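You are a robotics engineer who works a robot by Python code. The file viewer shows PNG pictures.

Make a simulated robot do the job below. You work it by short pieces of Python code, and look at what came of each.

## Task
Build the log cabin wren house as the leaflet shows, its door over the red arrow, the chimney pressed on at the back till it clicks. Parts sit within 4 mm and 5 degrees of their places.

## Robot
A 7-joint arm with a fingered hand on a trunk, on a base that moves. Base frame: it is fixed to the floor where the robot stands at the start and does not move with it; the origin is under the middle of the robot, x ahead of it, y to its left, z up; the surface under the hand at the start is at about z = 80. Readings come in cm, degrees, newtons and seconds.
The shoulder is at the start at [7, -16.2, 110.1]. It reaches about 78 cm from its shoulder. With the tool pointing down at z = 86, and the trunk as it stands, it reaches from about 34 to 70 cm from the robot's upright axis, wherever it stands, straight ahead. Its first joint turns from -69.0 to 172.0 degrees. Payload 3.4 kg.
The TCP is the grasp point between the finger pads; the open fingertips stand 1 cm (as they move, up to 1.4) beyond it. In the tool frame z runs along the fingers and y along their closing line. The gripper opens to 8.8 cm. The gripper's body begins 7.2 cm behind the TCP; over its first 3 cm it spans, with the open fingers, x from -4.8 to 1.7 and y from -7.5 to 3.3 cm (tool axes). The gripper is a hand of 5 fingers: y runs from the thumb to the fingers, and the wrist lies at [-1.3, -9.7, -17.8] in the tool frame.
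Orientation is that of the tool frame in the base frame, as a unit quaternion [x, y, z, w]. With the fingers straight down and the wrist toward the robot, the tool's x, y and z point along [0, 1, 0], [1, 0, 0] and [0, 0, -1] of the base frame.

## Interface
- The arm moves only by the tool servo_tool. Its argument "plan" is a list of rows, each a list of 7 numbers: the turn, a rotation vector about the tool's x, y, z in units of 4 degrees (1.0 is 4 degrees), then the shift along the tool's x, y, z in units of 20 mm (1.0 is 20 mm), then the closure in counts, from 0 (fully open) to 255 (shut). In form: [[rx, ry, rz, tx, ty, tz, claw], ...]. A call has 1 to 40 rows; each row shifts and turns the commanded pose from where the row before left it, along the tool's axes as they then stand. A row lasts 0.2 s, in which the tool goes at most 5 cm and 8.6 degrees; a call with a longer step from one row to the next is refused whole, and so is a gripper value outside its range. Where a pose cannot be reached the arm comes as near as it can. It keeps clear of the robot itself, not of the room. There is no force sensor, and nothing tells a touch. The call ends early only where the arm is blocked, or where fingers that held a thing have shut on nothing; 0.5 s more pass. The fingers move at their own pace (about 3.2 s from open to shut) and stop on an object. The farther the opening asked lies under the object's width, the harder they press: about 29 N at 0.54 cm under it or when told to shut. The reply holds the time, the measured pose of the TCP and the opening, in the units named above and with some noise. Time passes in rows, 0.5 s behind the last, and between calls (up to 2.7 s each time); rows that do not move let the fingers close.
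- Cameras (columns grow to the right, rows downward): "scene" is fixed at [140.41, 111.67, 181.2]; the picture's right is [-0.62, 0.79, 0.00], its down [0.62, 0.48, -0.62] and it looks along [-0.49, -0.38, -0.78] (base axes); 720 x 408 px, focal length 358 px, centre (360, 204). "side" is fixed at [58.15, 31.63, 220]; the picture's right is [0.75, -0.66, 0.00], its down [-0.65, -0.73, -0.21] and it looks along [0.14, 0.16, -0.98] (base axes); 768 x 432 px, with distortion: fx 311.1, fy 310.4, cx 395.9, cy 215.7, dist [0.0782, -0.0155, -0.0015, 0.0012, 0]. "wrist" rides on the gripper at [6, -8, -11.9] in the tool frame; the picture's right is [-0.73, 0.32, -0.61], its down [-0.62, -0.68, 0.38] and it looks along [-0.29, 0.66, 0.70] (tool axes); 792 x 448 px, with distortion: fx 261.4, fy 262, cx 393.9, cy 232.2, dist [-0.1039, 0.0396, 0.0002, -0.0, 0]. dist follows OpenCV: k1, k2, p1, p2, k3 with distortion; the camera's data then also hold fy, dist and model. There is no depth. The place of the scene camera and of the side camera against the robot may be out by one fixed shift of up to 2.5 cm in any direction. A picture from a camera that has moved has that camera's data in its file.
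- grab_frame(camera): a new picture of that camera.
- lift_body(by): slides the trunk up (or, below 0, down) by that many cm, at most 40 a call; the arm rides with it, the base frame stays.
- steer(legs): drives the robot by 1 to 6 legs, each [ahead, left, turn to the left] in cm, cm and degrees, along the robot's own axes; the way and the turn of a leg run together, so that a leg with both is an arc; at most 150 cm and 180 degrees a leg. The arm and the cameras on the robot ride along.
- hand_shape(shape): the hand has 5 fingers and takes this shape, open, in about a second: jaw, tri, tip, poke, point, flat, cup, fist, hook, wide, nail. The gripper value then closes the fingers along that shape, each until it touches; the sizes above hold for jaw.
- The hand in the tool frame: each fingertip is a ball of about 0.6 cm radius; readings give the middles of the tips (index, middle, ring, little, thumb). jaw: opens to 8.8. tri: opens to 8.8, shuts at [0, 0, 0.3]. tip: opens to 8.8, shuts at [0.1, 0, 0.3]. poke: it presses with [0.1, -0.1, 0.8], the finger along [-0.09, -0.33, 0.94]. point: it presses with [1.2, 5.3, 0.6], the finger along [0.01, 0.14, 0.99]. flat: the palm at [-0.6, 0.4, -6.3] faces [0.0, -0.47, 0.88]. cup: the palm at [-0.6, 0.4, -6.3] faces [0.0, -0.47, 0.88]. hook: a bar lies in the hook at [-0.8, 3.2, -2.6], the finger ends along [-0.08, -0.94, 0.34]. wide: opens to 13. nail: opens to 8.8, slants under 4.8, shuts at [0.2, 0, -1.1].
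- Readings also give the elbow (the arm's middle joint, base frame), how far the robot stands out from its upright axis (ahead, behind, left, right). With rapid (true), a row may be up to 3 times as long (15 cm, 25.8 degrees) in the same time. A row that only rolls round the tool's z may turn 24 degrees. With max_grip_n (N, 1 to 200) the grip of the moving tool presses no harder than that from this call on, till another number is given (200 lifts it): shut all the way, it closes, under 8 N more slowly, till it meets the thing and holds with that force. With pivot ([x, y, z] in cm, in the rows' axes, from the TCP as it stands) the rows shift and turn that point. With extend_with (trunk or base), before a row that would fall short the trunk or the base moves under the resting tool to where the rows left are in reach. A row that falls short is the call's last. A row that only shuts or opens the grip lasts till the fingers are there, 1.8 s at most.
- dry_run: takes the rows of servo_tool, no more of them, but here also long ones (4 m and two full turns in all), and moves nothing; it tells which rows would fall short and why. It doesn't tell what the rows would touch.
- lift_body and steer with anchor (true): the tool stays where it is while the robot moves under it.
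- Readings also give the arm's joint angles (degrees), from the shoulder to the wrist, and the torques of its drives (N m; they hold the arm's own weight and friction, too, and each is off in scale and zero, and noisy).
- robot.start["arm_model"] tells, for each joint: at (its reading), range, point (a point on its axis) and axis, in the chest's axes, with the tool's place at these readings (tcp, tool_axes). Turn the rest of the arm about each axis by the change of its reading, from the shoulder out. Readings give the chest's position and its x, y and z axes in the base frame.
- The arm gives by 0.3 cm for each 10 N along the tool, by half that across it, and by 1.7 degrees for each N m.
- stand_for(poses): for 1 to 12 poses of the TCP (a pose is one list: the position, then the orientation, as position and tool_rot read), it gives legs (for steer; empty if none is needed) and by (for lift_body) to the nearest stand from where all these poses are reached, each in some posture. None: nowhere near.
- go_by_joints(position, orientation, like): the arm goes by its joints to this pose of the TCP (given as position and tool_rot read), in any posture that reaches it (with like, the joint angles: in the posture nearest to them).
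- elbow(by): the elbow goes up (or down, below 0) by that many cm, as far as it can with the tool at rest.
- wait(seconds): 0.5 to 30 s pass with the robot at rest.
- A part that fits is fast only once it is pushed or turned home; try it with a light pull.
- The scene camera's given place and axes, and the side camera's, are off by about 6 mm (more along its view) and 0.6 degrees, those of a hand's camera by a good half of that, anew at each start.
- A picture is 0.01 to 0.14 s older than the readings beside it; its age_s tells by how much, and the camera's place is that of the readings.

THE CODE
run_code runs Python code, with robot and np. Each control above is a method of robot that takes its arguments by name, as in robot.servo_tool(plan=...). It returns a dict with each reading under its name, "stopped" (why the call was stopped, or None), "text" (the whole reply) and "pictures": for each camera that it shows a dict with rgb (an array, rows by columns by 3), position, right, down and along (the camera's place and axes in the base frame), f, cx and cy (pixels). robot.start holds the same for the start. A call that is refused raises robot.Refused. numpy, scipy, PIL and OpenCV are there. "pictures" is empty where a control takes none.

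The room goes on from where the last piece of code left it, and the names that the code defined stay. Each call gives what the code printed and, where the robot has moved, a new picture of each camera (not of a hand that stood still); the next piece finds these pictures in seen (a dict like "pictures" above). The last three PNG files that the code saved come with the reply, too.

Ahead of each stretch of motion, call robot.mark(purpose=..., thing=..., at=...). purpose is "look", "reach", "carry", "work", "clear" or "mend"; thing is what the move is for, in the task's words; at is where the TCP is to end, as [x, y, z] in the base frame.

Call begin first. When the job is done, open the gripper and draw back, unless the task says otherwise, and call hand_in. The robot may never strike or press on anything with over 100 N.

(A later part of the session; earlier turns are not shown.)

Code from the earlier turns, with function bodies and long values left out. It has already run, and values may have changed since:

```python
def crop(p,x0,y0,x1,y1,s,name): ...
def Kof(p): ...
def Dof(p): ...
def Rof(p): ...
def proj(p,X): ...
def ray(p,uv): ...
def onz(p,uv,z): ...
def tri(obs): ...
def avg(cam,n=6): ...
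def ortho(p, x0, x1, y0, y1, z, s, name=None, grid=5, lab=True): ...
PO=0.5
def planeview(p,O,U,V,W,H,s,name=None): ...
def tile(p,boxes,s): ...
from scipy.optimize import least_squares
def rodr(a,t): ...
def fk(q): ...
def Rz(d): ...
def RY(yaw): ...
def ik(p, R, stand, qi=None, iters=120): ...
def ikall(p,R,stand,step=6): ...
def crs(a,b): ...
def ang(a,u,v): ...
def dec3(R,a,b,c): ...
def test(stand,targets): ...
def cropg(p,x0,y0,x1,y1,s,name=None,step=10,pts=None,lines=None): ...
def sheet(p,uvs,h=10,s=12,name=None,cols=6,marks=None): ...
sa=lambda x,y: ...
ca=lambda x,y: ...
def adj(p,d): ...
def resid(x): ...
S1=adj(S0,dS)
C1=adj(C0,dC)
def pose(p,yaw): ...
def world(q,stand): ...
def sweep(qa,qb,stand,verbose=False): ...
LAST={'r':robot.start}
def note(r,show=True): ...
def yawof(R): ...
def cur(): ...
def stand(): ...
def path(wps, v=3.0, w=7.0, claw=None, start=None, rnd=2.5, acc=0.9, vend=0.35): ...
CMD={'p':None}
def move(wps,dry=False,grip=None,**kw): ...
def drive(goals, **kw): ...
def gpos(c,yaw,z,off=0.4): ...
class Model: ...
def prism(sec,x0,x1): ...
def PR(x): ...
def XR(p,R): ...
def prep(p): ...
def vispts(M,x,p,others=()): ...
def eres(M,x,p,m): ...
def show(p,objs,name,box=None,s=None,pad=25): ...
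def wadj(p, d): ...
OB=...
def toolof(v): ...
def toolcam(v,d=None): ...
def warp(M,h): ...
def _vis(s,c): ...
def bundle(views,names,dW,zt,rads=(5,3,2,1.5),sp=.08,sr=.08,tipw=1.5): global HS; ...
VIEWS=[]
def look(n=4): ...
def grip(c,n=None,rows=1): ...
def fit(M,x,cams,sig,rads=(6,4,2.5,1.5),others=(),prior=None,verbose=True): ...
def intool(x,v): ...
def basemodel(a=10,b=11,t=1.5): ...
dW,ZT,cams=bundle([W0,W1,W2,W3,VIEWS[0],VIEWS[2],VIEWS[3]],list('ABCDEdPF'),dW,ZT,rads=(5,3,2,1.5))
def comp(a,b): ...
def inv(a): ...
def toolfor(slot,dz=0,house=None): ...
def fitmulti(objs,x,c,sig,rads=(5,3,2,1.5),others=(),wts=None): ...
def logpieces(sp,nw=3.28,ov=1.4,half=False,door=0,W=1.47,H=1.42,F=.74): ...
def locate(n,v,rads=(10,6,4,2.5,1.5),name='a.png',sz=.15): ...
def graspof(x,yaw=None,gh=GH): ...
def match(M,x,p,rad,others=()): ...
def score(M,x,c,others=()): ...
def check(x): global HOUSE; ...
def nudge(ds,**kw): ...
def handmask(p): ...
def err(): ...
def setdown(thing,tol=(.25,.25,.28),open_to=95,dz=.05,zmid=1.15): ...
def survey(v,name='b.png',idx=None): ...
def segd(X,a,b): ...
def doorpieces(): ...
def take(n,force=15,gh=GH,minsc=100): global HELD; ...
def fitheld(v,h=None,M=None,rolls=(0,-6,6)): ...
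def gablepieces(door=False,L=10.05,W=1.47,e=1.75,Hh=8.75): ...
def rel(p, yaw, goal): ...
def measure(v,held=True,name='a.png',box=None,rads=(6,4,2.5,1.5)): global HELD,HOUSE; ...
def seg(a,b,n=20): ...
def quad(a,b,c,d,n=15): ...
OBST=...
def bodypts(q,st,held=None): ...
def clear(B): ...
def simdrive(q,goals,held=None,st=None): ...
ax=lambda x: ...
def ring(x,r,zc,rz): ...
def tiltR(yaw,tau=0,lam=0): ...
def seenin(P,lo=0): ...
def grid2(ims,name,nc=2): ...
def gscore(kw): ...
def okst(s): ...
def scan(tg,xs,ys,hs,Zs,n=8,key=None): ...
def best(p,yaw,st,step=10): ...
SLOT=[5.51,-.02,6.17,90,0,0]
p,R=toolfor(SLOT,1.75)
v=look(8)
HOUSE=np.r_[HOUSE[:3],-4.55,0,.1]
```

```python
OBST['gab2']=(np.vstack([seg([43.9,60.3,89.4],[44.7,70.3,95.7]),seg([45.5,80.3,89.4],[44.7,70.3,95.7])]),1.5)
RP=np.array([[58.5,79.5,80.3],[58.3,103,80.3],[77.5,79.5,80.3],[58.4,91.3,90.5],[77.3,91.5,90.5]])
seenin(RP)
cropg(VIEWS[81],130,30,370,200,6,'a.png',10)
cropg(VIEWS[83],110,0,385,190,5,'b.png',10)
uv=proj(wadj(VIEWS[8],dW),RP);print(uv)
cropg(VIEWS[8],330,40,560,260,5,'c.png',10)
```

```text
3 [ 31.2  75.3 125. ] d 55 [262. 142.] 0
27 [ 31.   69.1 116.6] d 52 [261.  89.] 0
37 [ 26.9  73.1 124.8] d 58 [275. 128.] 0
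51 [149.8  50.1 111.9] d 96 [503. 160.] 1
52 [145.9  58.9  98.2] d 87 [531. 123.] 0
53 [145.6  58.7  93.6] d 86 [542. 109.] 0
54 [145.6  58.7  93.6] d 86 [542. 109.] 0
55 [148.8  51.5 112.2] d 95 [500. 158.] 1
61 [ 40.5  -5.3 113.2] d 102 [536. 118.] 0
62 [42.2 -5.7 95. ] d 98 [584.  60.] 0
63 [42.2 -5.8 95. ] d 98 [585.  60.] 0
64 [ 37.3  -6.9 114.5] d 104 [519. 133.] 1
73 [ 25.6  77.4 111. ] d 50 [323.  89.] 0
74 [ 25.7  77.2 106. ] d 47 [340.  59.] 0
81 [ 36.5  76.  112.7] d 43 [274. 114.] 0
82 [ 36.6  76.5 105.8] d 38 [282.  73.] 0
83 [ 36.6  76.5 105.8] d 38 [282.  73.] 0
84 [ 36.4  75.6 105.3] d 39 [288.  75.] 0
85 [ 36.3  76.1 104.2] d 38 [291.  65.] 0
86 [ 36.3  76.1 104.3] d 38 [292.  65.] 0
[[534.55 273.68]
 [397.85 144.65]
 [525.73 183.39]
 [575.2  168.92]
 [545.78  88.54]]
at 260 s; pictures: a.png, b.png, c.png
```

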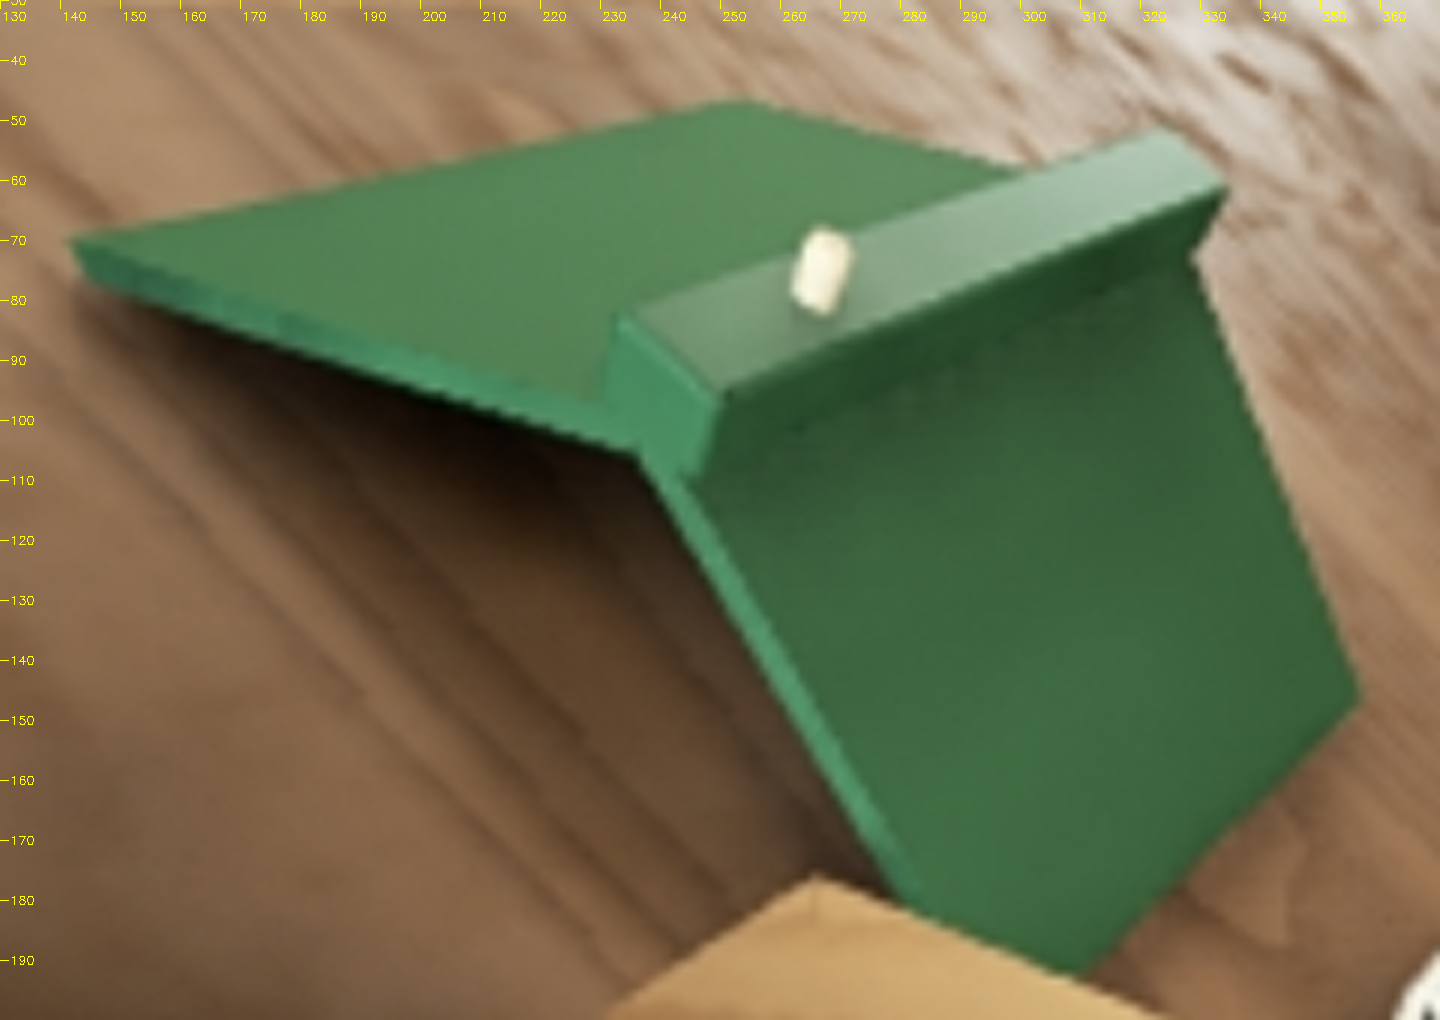

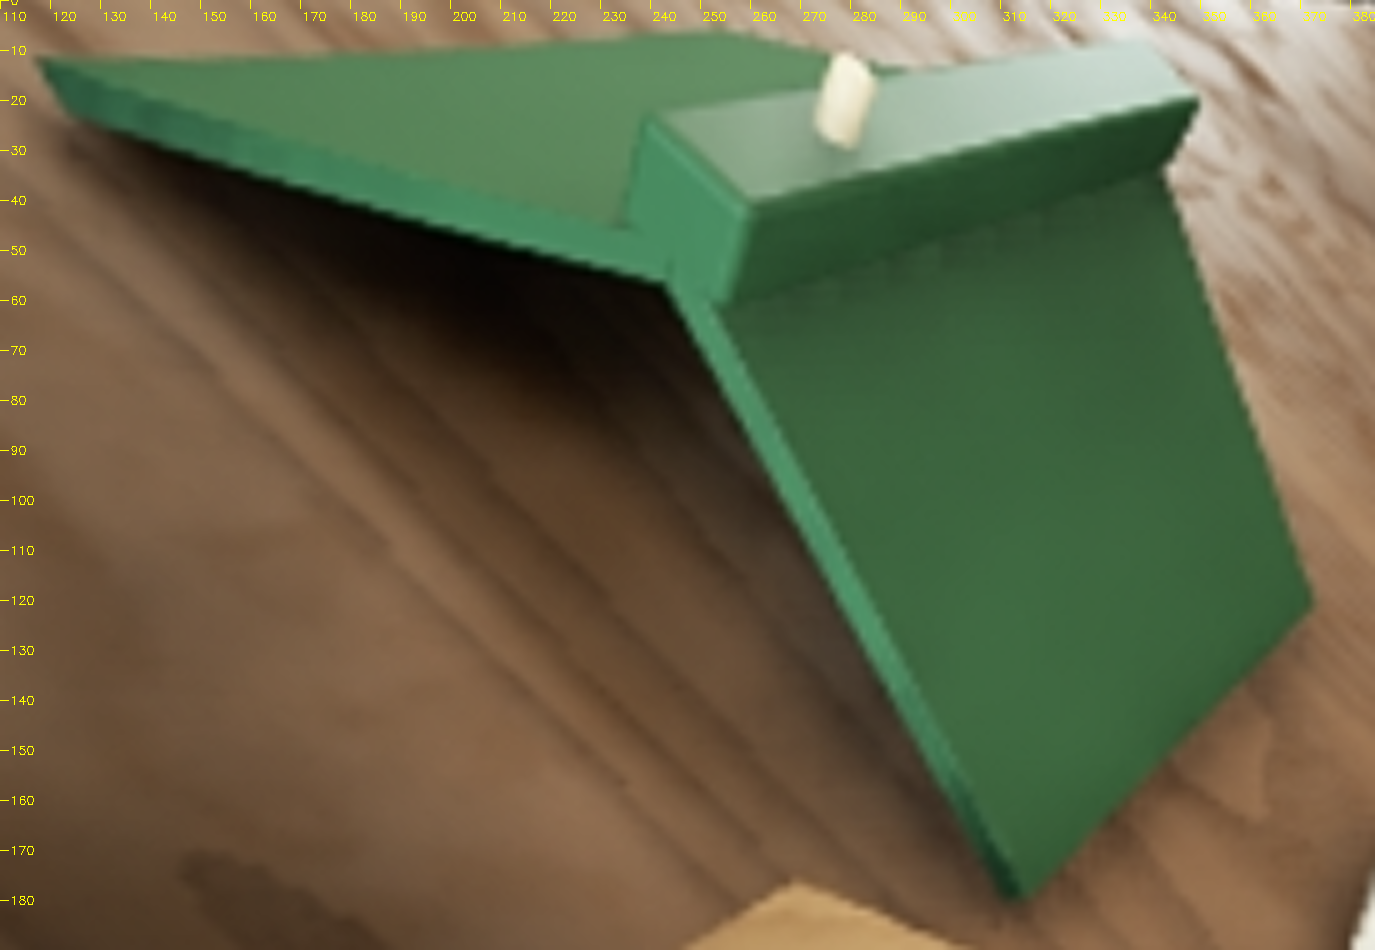

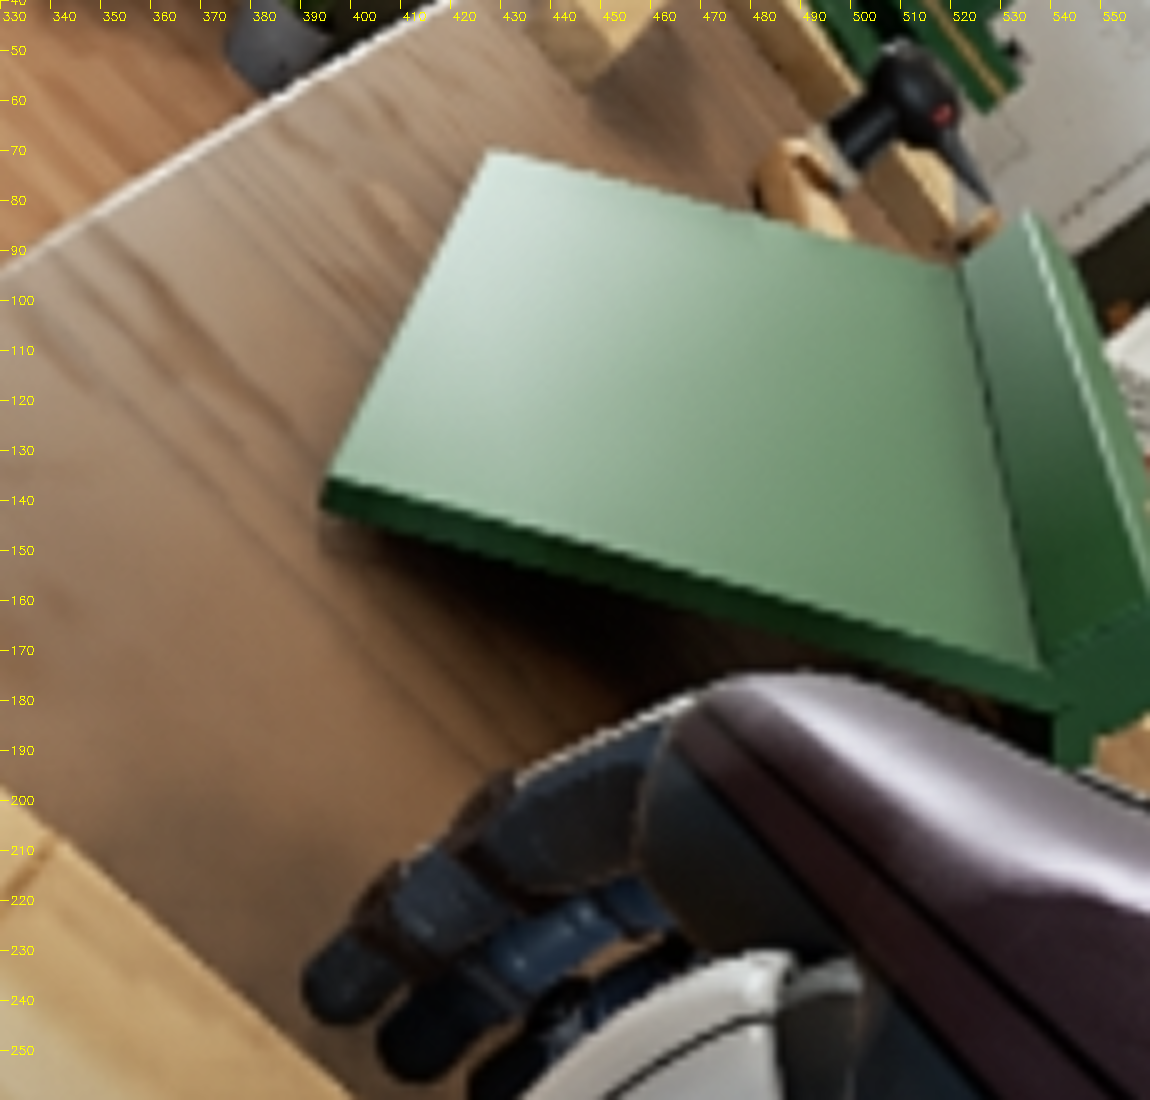

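```python
def rpts(q):
    A,al,S,t,b,hb,px,hp=q;c,s=np.cos(np.radians(al)),np.sin(np.radians(al));d={}
    for nx,X in (('n',A),('f',-A)):
        for ny,sg in (('L',-1),('R',1)):
            d[nx+ny+'b']=(X,sg*S*c,-S*s);d[nx+ny+'t']=(X,sg*(S*c+t*s),-S*s+t*c);d[nx+ny+'T']=(X,sg*b,hb);d[nx+ny+'B']=(X,sg*b,t/c-b*s/c)
        d[nx+'a']=(X,0,0)
    d['pt']=(px,0,hb+hp);d['pb']=(px,0,hb);return d
OBS={81:dict(nLt=(141,70),nLb=(145.5,77.5),fLt=(252,46),nLT=(233,82),nRT=(250,96),fLT=(323,50.5),fRT=(335,61),na=(236,106),fRt=(357,146),fRB=(328.5,73),nRB=(245.5,110),pt=(267.7,72),pb=(266,79)),
83:dict(nLt=(117,11.5),nLb=(125,23.5),fLt=(255,6),nLT=(239.5,22),nRT=(260,41.5),fLT=(337,7),fRT=(350.5,19.5),na=(243,57),fRt=(373,120.5),nRt=(315,181),nRb=(310.5,178),fRB=(342.5,33),nRB=(255,61),pt=(280,15),pb=(277.5,26)),
8:dict(nLt=(395.5,135.5),nLb=(394,142),fLt=(427.5,70),fLT=(535,81.5),fLB=(521,93),nLB=(538,175),na=(541,182.5))}
CW={i:wadj(VIEWS[i],dW) for i in OBS}
def f(z):
    d=rpts(z[4:12]);t,R=PR(np.r_[z[:4],0,0]);e=[]
    for j,(i,o) in enumerate(OBS.items()):
        P_=np.array([d[k] for k in o])@R.T+t+z[12+3*j:15+3*j];e+=list(((proj(CW[i],P_)-np.array(list(o.values()))+(.5-PO))/.6).ravel())
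    return np.r_[e,z[12:]/.15,(z[2]+d['nLb'][2]-80.1)/.1]
s=least_squares(f,np.r_[67.8,91.4,87.5,181,9.5,32,14,.8,1.2,3,5.5,1,np.zeros(9)]);print(s.x,np.sqrt(np.mean(s.fun**2)));print(np.sqrt(np.diag(np.linalg.inv(s.jac.T@s.jac))))
def roofpieces(q,rp=.4):
    A,al,S,t,b,hb,px,hp=q;c,s=np.cos(np.radians(al)),np.sin(np.radians(al));ps=[]
    for sg in (1,-1): ps.append(prism([(0,0),(sg*S*c,-S*s),(sg*(S*c+t*s),-S*s+t*c),(0,t/c)],-A,A))
    ps.append(prism([(-b,.05),(b,.05),(b,hb),(-b,hb)],-A,A))
    ps.append([(px+rp*np.cos(a),rp*np.sin(a),z) for a in np.arange(12)*np.pi/6 for z in (hb-.1,hb+hp)])
    return [np.array(p,float) for p in ps]
RQ=s.x[4:12].copy();ROOF=Model(roofpieces(RQ));OB['R']=[ROOF,np.r_[s.x[:4],0,0]]
ims=[]
for i in (81,73,77,56,80,50):
    c=wadj(VIEWS[i],dW)
    if len(vispts(ROOF,OB['R'][1],c)[0])<30: continue
    x=fit(ROOF,OB['R'][1],c,[.3,.3,.1,1,.05,.05],rads=(4,2.5,1.5));ims.append(show(c,[(ROOF,x)],None,pad=8,s=3))
grid2(ims,'a.png')
for c,n in ((S1,'b.png'),(C1,'c.png')):
    x=fit(ROOF,OB['R'][1],c,[.5,.5,.05,1,.05,.05],rads=(4,2.5,1.5));show(c,[(ROOF,x)],n,pad=8)
```

```text
[ 67.95  91.67  87.52 181.56   9.36  32.18  13.98   0.82   1.08   2.48   5.42   1.13  -0.03  -0.09  -0.06   0.03  -0.01  -0.09   0.01   0.1    0.08] 1.0625956866712996
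[0.15 0.09 0.08 0.07 0.05 0.13 0.06 0.03 0.02 0.04 0.06 0.05 0.1  0.1  0.1  0.1  0.1  0.09 0.1  0.12 0.07]
fit [ 67.8   91.46  87.58 181.31  -0.01   0.02] sd [0.04 0.03 0.04 0.09 0.05 0.04] n [792] rms 0.28
fit [ 67.69  91.52  87.58 181.39  -0.01   0.01] sd [0.07 0.03 0.04 0.11 0.05 0.04] n [844] rms 0.23
fit [ 68.2   91.75  87.57 181.12  -0.03  -0.01] sd [0.08 0.04 0.06 0.17 0.05 0.05] n [335] rms 0.25
fit [ 67.98  91.79  87.58 181.28   0.04   0.09] sd [0.02 0.02 0.04 0.07 0.05 0.04] n [523] rms 0.32
fit [ 67.89  91.73  87.54 181.58   0.     0.02] sd [0.02 0.03 0.05 0.1  0.05 0.05] n [454] rms 0.30
fit [ 68.15  91.49  87.76 181.37   0.    -0.01] sd [0.01 0.01 0.03 0.07 0.05 0.05] n [389] rms 0.22
fit [ 67.9   91.25  87.52 181.21   0.    -0.  ] sd [0.06 0.07 0.05 0.41 0.05 0.05] n [860] rms 0.11
fit [ 68.22  91.37  87.53 181.46  -0.01   0.  ] sd [0.07 0.04 0.05 0.27 0.05 0.05] n [828] rms 0.18
at 260 s; pictures: b.png, c.png
```

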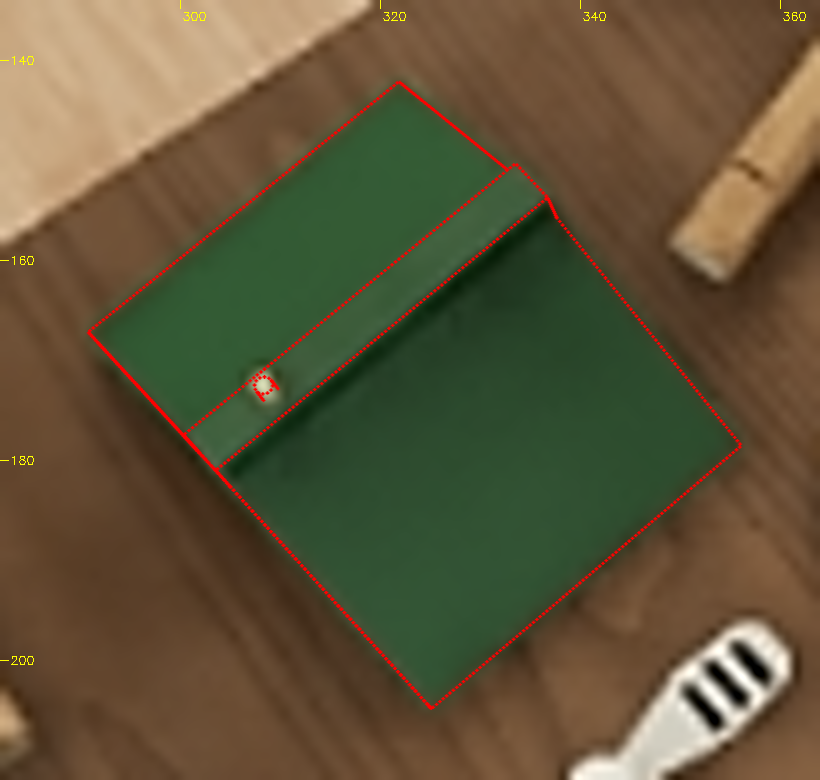

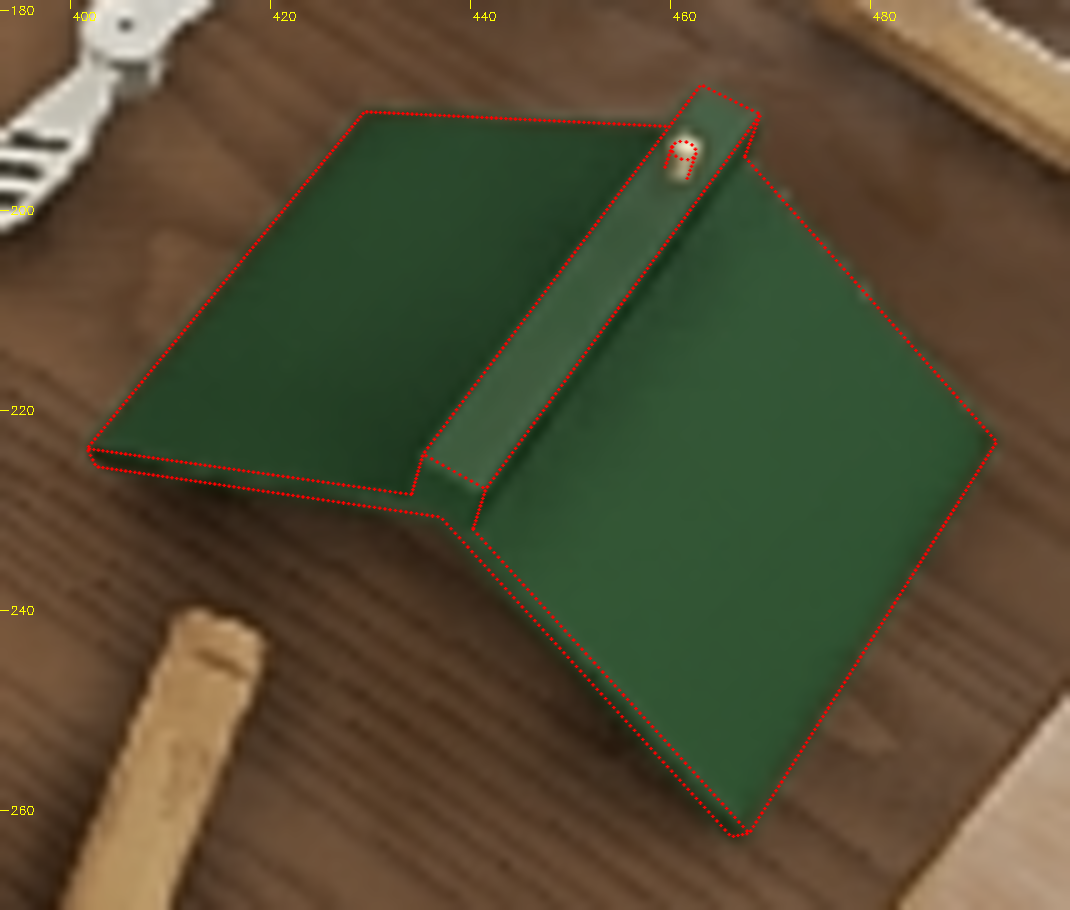

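```python
grid2(ims,'d.png')
def bright(v,g=.5):
    c=dict(v);c['rgb']=(255*(v['rgb']/255.)**g).astype(np.uint8);return c
ims2=[]
for i in (5,12,9,86,41,53):
    c=wadj(VIEWS[i],dW);uv=proj(c,[[58.6,91.4,86.]])[0] if i!=53 else proj(c,[[77,91.4,86.]])[0];print(i,uv)
    if 0<uv[0]<790 and -20<uv[1]<440: ims2.append(cropg(bright(c),uv[0]-50,uv[1]-35,uv[0]+50,uv[1]+45,6,None,20))
grid2(ims2,'e.png')
```

```text
5 [241.7  -77.21]
12 [338.69 -50.3 ]
9 [525.71 191.71]
86 [250.44  57.26]
41 [294.21 -34.13]
53 [558.56 129.45]
at 260 s; pictures: e.png
```

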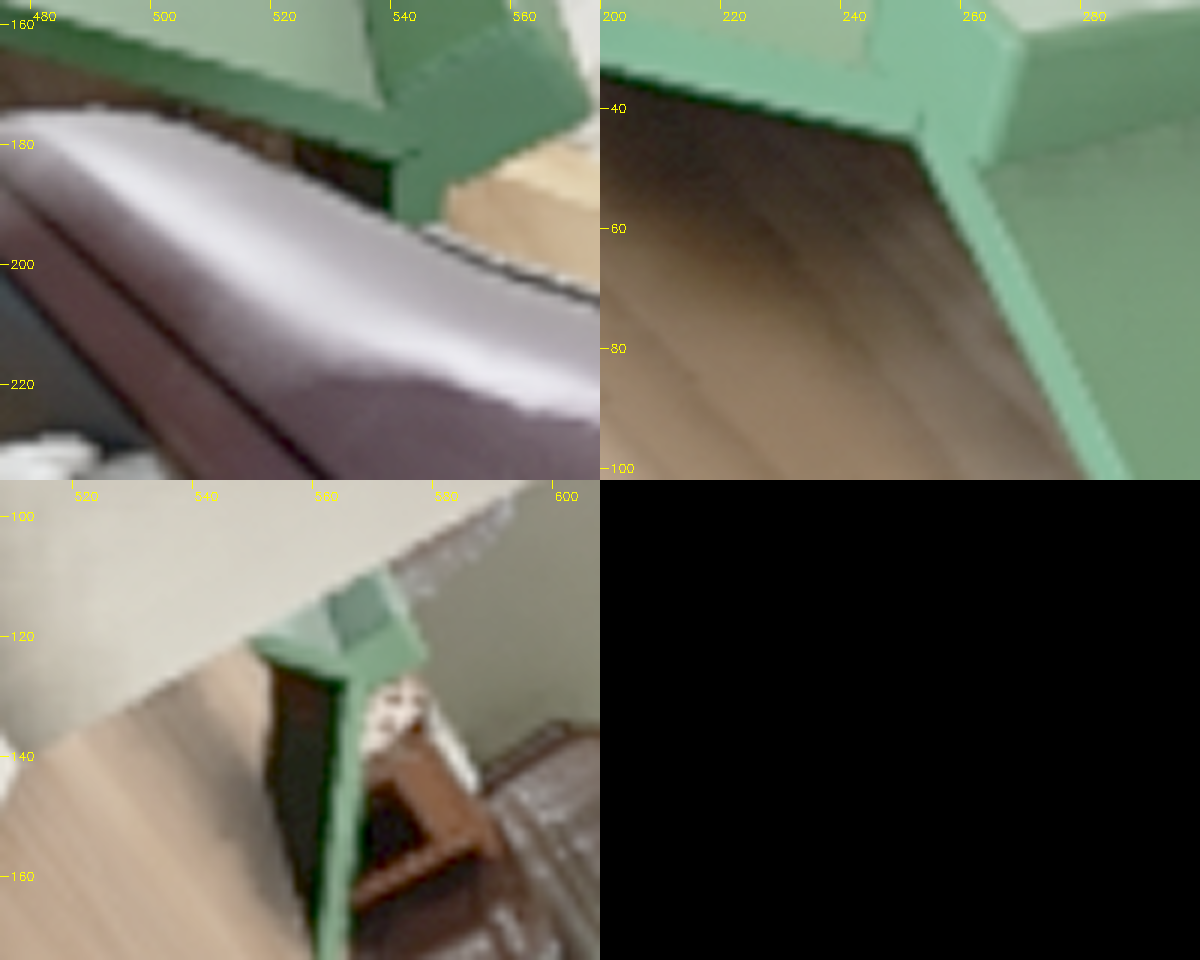

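```python
GR=np.array([-.2,-.22,1.35,6,0,180])
OB['R'][1]=np.array([67.9,91.6,87.55,181.4,0,0])
pg,Rg=PR(comp(OB['R'][1],inv(GR)));print(pg,yawof(Rg))
p0_=CMD['p'][0]
wps=[(p0_+[0,0,5.5],None),(p0_+[2,1.5,7.5],10),(pg+[0,-1,8],Rg)]
def preview(wps,held=None,keys=('leaf1','roof','gab1','gab2'),st=None,**kw):
    rows,tr=path(wps,start=kw.pop('start',CMD['p']),**kw);st=st or stand()
    for P_,R_ in tr[::2]+[tr[-1]]:
        b=best(P_,R_,st);c=clear(bodypts(b[2],st,held));print(P_.round(),round(yawof(R_)),'m',round(b[0]),b[1],b[2].round(),[float(round(c[k],1)) for k in keys])
preview(wps+[(pg,Rg)],v=3.5,w=8)
move(wps+[(pg,Rg)],v=3.5,w=8,dry=True)
```

```text
[67.67 91.79 88.9 ] 97.4
[45. 71. 93.] 3 m 23 110 [  43.   71.  -74.   62.  136.  -58. -101.] [17.0, 19.5, 4.7, -3.1]
[45. 71. 97.] 3 m 23 110 [ 51.  77. -80.  70. 135. -58. -96.] [17.5, 20.1, 5.0, 0.7]
[49. 74. 99.] 17 m 21 110 [ 67.  78. -95.  81. 132. -60. -97.] [20.0, 16.6, 9.2, 1.8]
[52. 77. 99.] 33 m 19 110 [  73.   75. -102.   88.  128.  -62. -101.] [22.0, 12.0, 13.3, 4.1]
[56. 80. 98.] 49 m 18 110 [  77.   69. -108.   94.  125.  -63. -104.] [21.7, 8.3, 16.7, 8.0]
[60. 84. 98.] 65 m 17 120 [  92.   58. -130.   99.  129.  -58. -112.] [22.4, 5.8, 19.6, 12.4]
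[64. 87. 97.] 81 m 17 120 [  91.   49. -130.  102.  126.  -58. -113.] [25.3, 4.5, 23.8, 16.6]
[67. 90. 96.] 97 m 17 120 [  89.   38. -130.  103.  123.  -60. -115.] [29.2, 4.1, 28.6, 20.2]
[68. 91. 91.] 97 m 18 120 [  81.   34. -129.   97.  120.  -56. -117.] [29.5, 0.2, 27.1, 17.9]
[68. 92. 89.] 97 m 19 110 [  70.   36. -117.   93.  111.  -62. -115.] [29.5, -2.2, 26.2, 16.7]
[68. 92. 89.] 97 m 19 110 [  70.   36. -117.   93.  111.  -62. -115.] [29.5, -2.2, 26.2, 16.7]
19 every row is in reach
fingertips at the last pose, as now bent (base frame): [[66.7, 95.2, 88.6], [68.1, 95.4, 88.7], [69.5, 95.7, 88.9], [70.7, 96.1, 90.2], [68.1, 88.3, 88.7]]
at 260 s; pictures: scene, wrist, side
```

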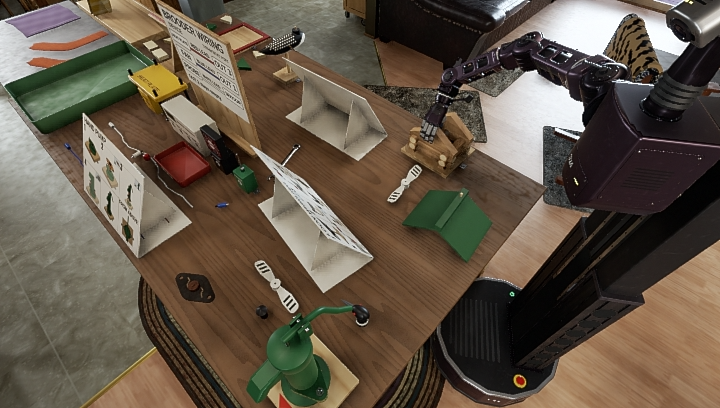

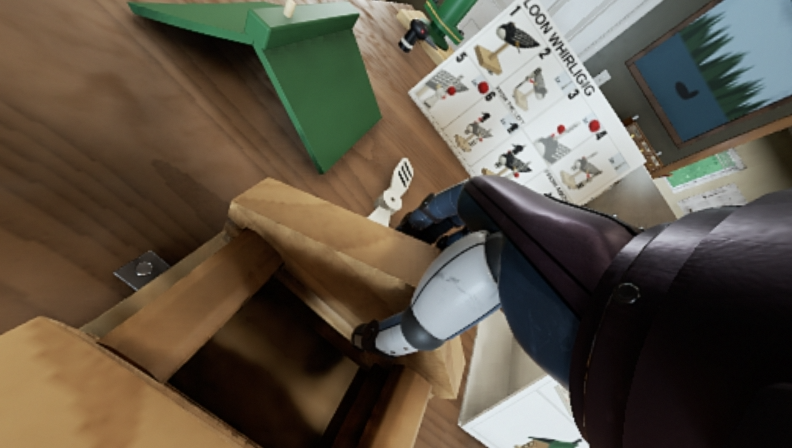

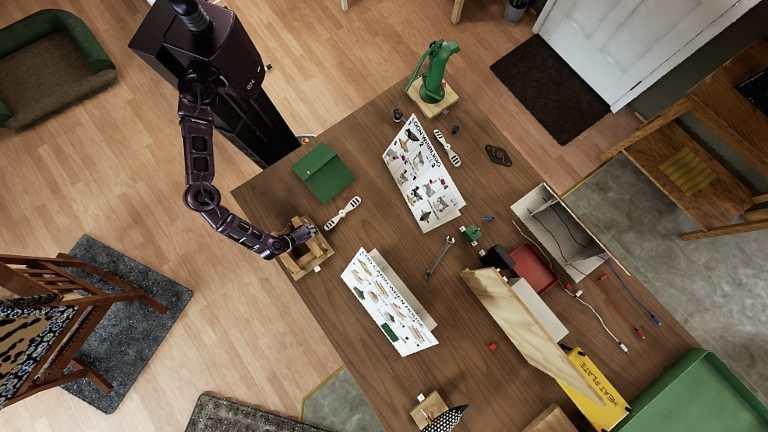

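```python
robot.mark(purpose='reach',thing='roof',at=pg.tolist())
wps=[(p0_+[0,0,6],None),(p0_+[2,1.5,8.5],10),(pg+[-4,-4,9],82),(pg+[0,0,5],Rg)]
r=move(wps,v=3.5,w=8,rnd=2,acc=.7,claw=98)
v=look();x=locate('R',v)
```

```text
t 264.3 stop None pos [67.59, 91.93, 94.14] yaw 97.68 ztilt [-0.02  0.23] w 5.47 
   q [73.5, 41.5, -111.2, 102.4, 109.1, -68.9, -108.3] tq [11.71, 0.63, 6.44, 1.6, 0.45, -0.23, -0.1] 
   elbow [47.62, 82.77, 124.69] base [63.81, 125.88, -62.0] chest [63.62, 125.82, 133.21]
view 87 tool [67.6  91.94 94.08] yaw 97.75 tilt [-0.01  0.17]
fit [ 67.85  91.48  87.68 181.25   0.    -0.02] sd [0.01 0.01 0.01 0.05 0.04 0.04] n [417] rms 0.32
in tool [  -0.18   -0.51    6.4     6.5    -0.01 -179.85]
at 264 s; pictures: scene, wrist, side, a.png
```

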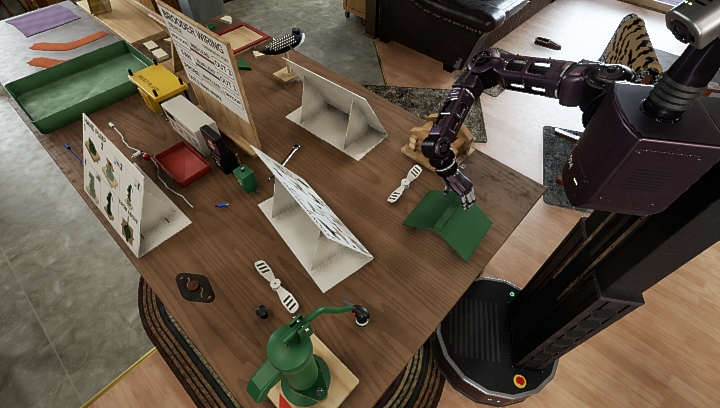

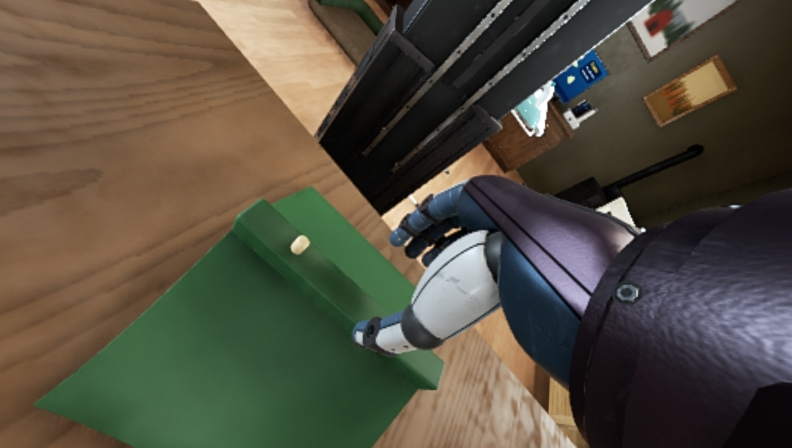

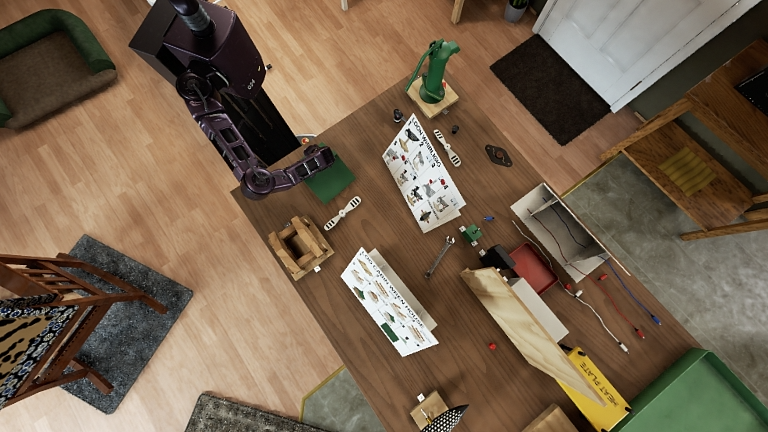

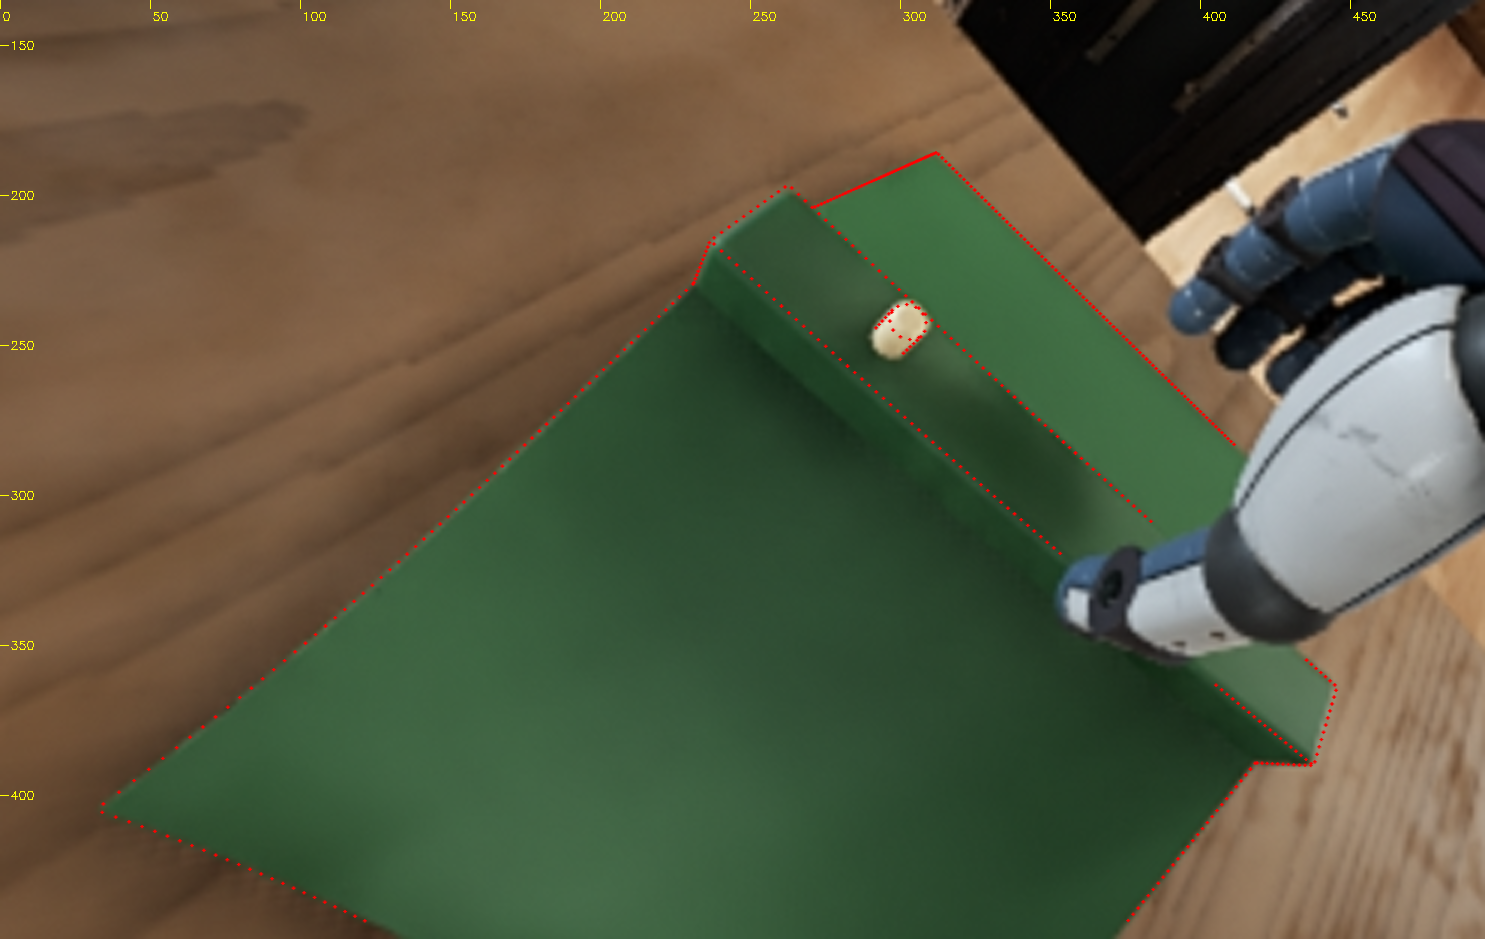

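```python
pg,Rg=PR(comp(np.r_[OB['R'][1][:2],87.63,OB['R'][1][3],0,0],inv(GR)))
r=move([(pg+[0,0,2.5],Rg),(pg,Rg)],v=1.5,rnd=1,acc=.5)
v=look();x=locate('R',v,rads=(6,4,2.5,1.5));h=XR(*intool(x,v))
if not r['stopped'] and np.abs(h[:3]-GR[:3]).max()<.3:
    grip(255,22)
    v=look();HELD=(ROOF,fitheld(v,h,ROOF,rolls=(0,-3,3)));show(toolcam(v),[HELD],'b.png',pad=30)
```

```text
t 266.0 stop None pos [67.67, 91.65, 88.92] yaw 97.11 ztilt [ 0.24 -0.1 ] w 5.47 
   q [66.7, 38.2, -111.1, 93.4, 106.8, -66.0, -113.4] tq [11.81, 1.77, 5.3, 2.25, 0.27, -0.16, -0.03] 
   elbow [48.59, 83.51, 121.96] base [63.81, 125.88, -62.0] chest [63.65, 125.82, 133.21]
view 88 tool [67.78 91.72 88.87] yaw 97.21 tilt [ 0.31 -0.19]
fit [ 67.95  91.54  87.66 181.26   0.01   0.02] sd [0.01 0.01 0.01 0.05 0.04 0.04] n [325] rms 0.36
in tool [ -0.14  -0.2    1.21   5.95   0.3  179.82]
t 268.1 stop None pos [67.68, 91.66, 88.92] yaw 97.22 ztilt [0.23 0.01] w 1.41 
   q [66.7, 38.2, -111.1, 93.4, 106.8, -66.1, -113.5] tq [12.97, 1.4, 5.51, 1.82, 0.25, -0.34, 0.05] 
   elbow [48.59, 83.51, 121.96] base [63.81, 125.88, -62.0] chest [63.66, 125.82, 133.21]
   tips [[0.59, 1.42, 0.39], [-0.88, 1.28, 0.38], [-2.31, 1.13, 0.08], [-3.6, 1.01, -0.96], [0.0, -1.67, 0.31]]
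view 89 tool [67.79 91.73 88.88] yaw 97.31 tilt [ 0.32 -0.18]
  held 218 [ -0.11  -0.31   1.22   6.26   0.31 179.9 ]
  held 218 [ -0.11  -0.31   1.21   6.26   0.3  179.88]
  held 217 [ -0.11  -0.31   1.21   6.26   0.3  179.88]
at 268 s; pictures: scene, wrist, side, a.png, b.png
```

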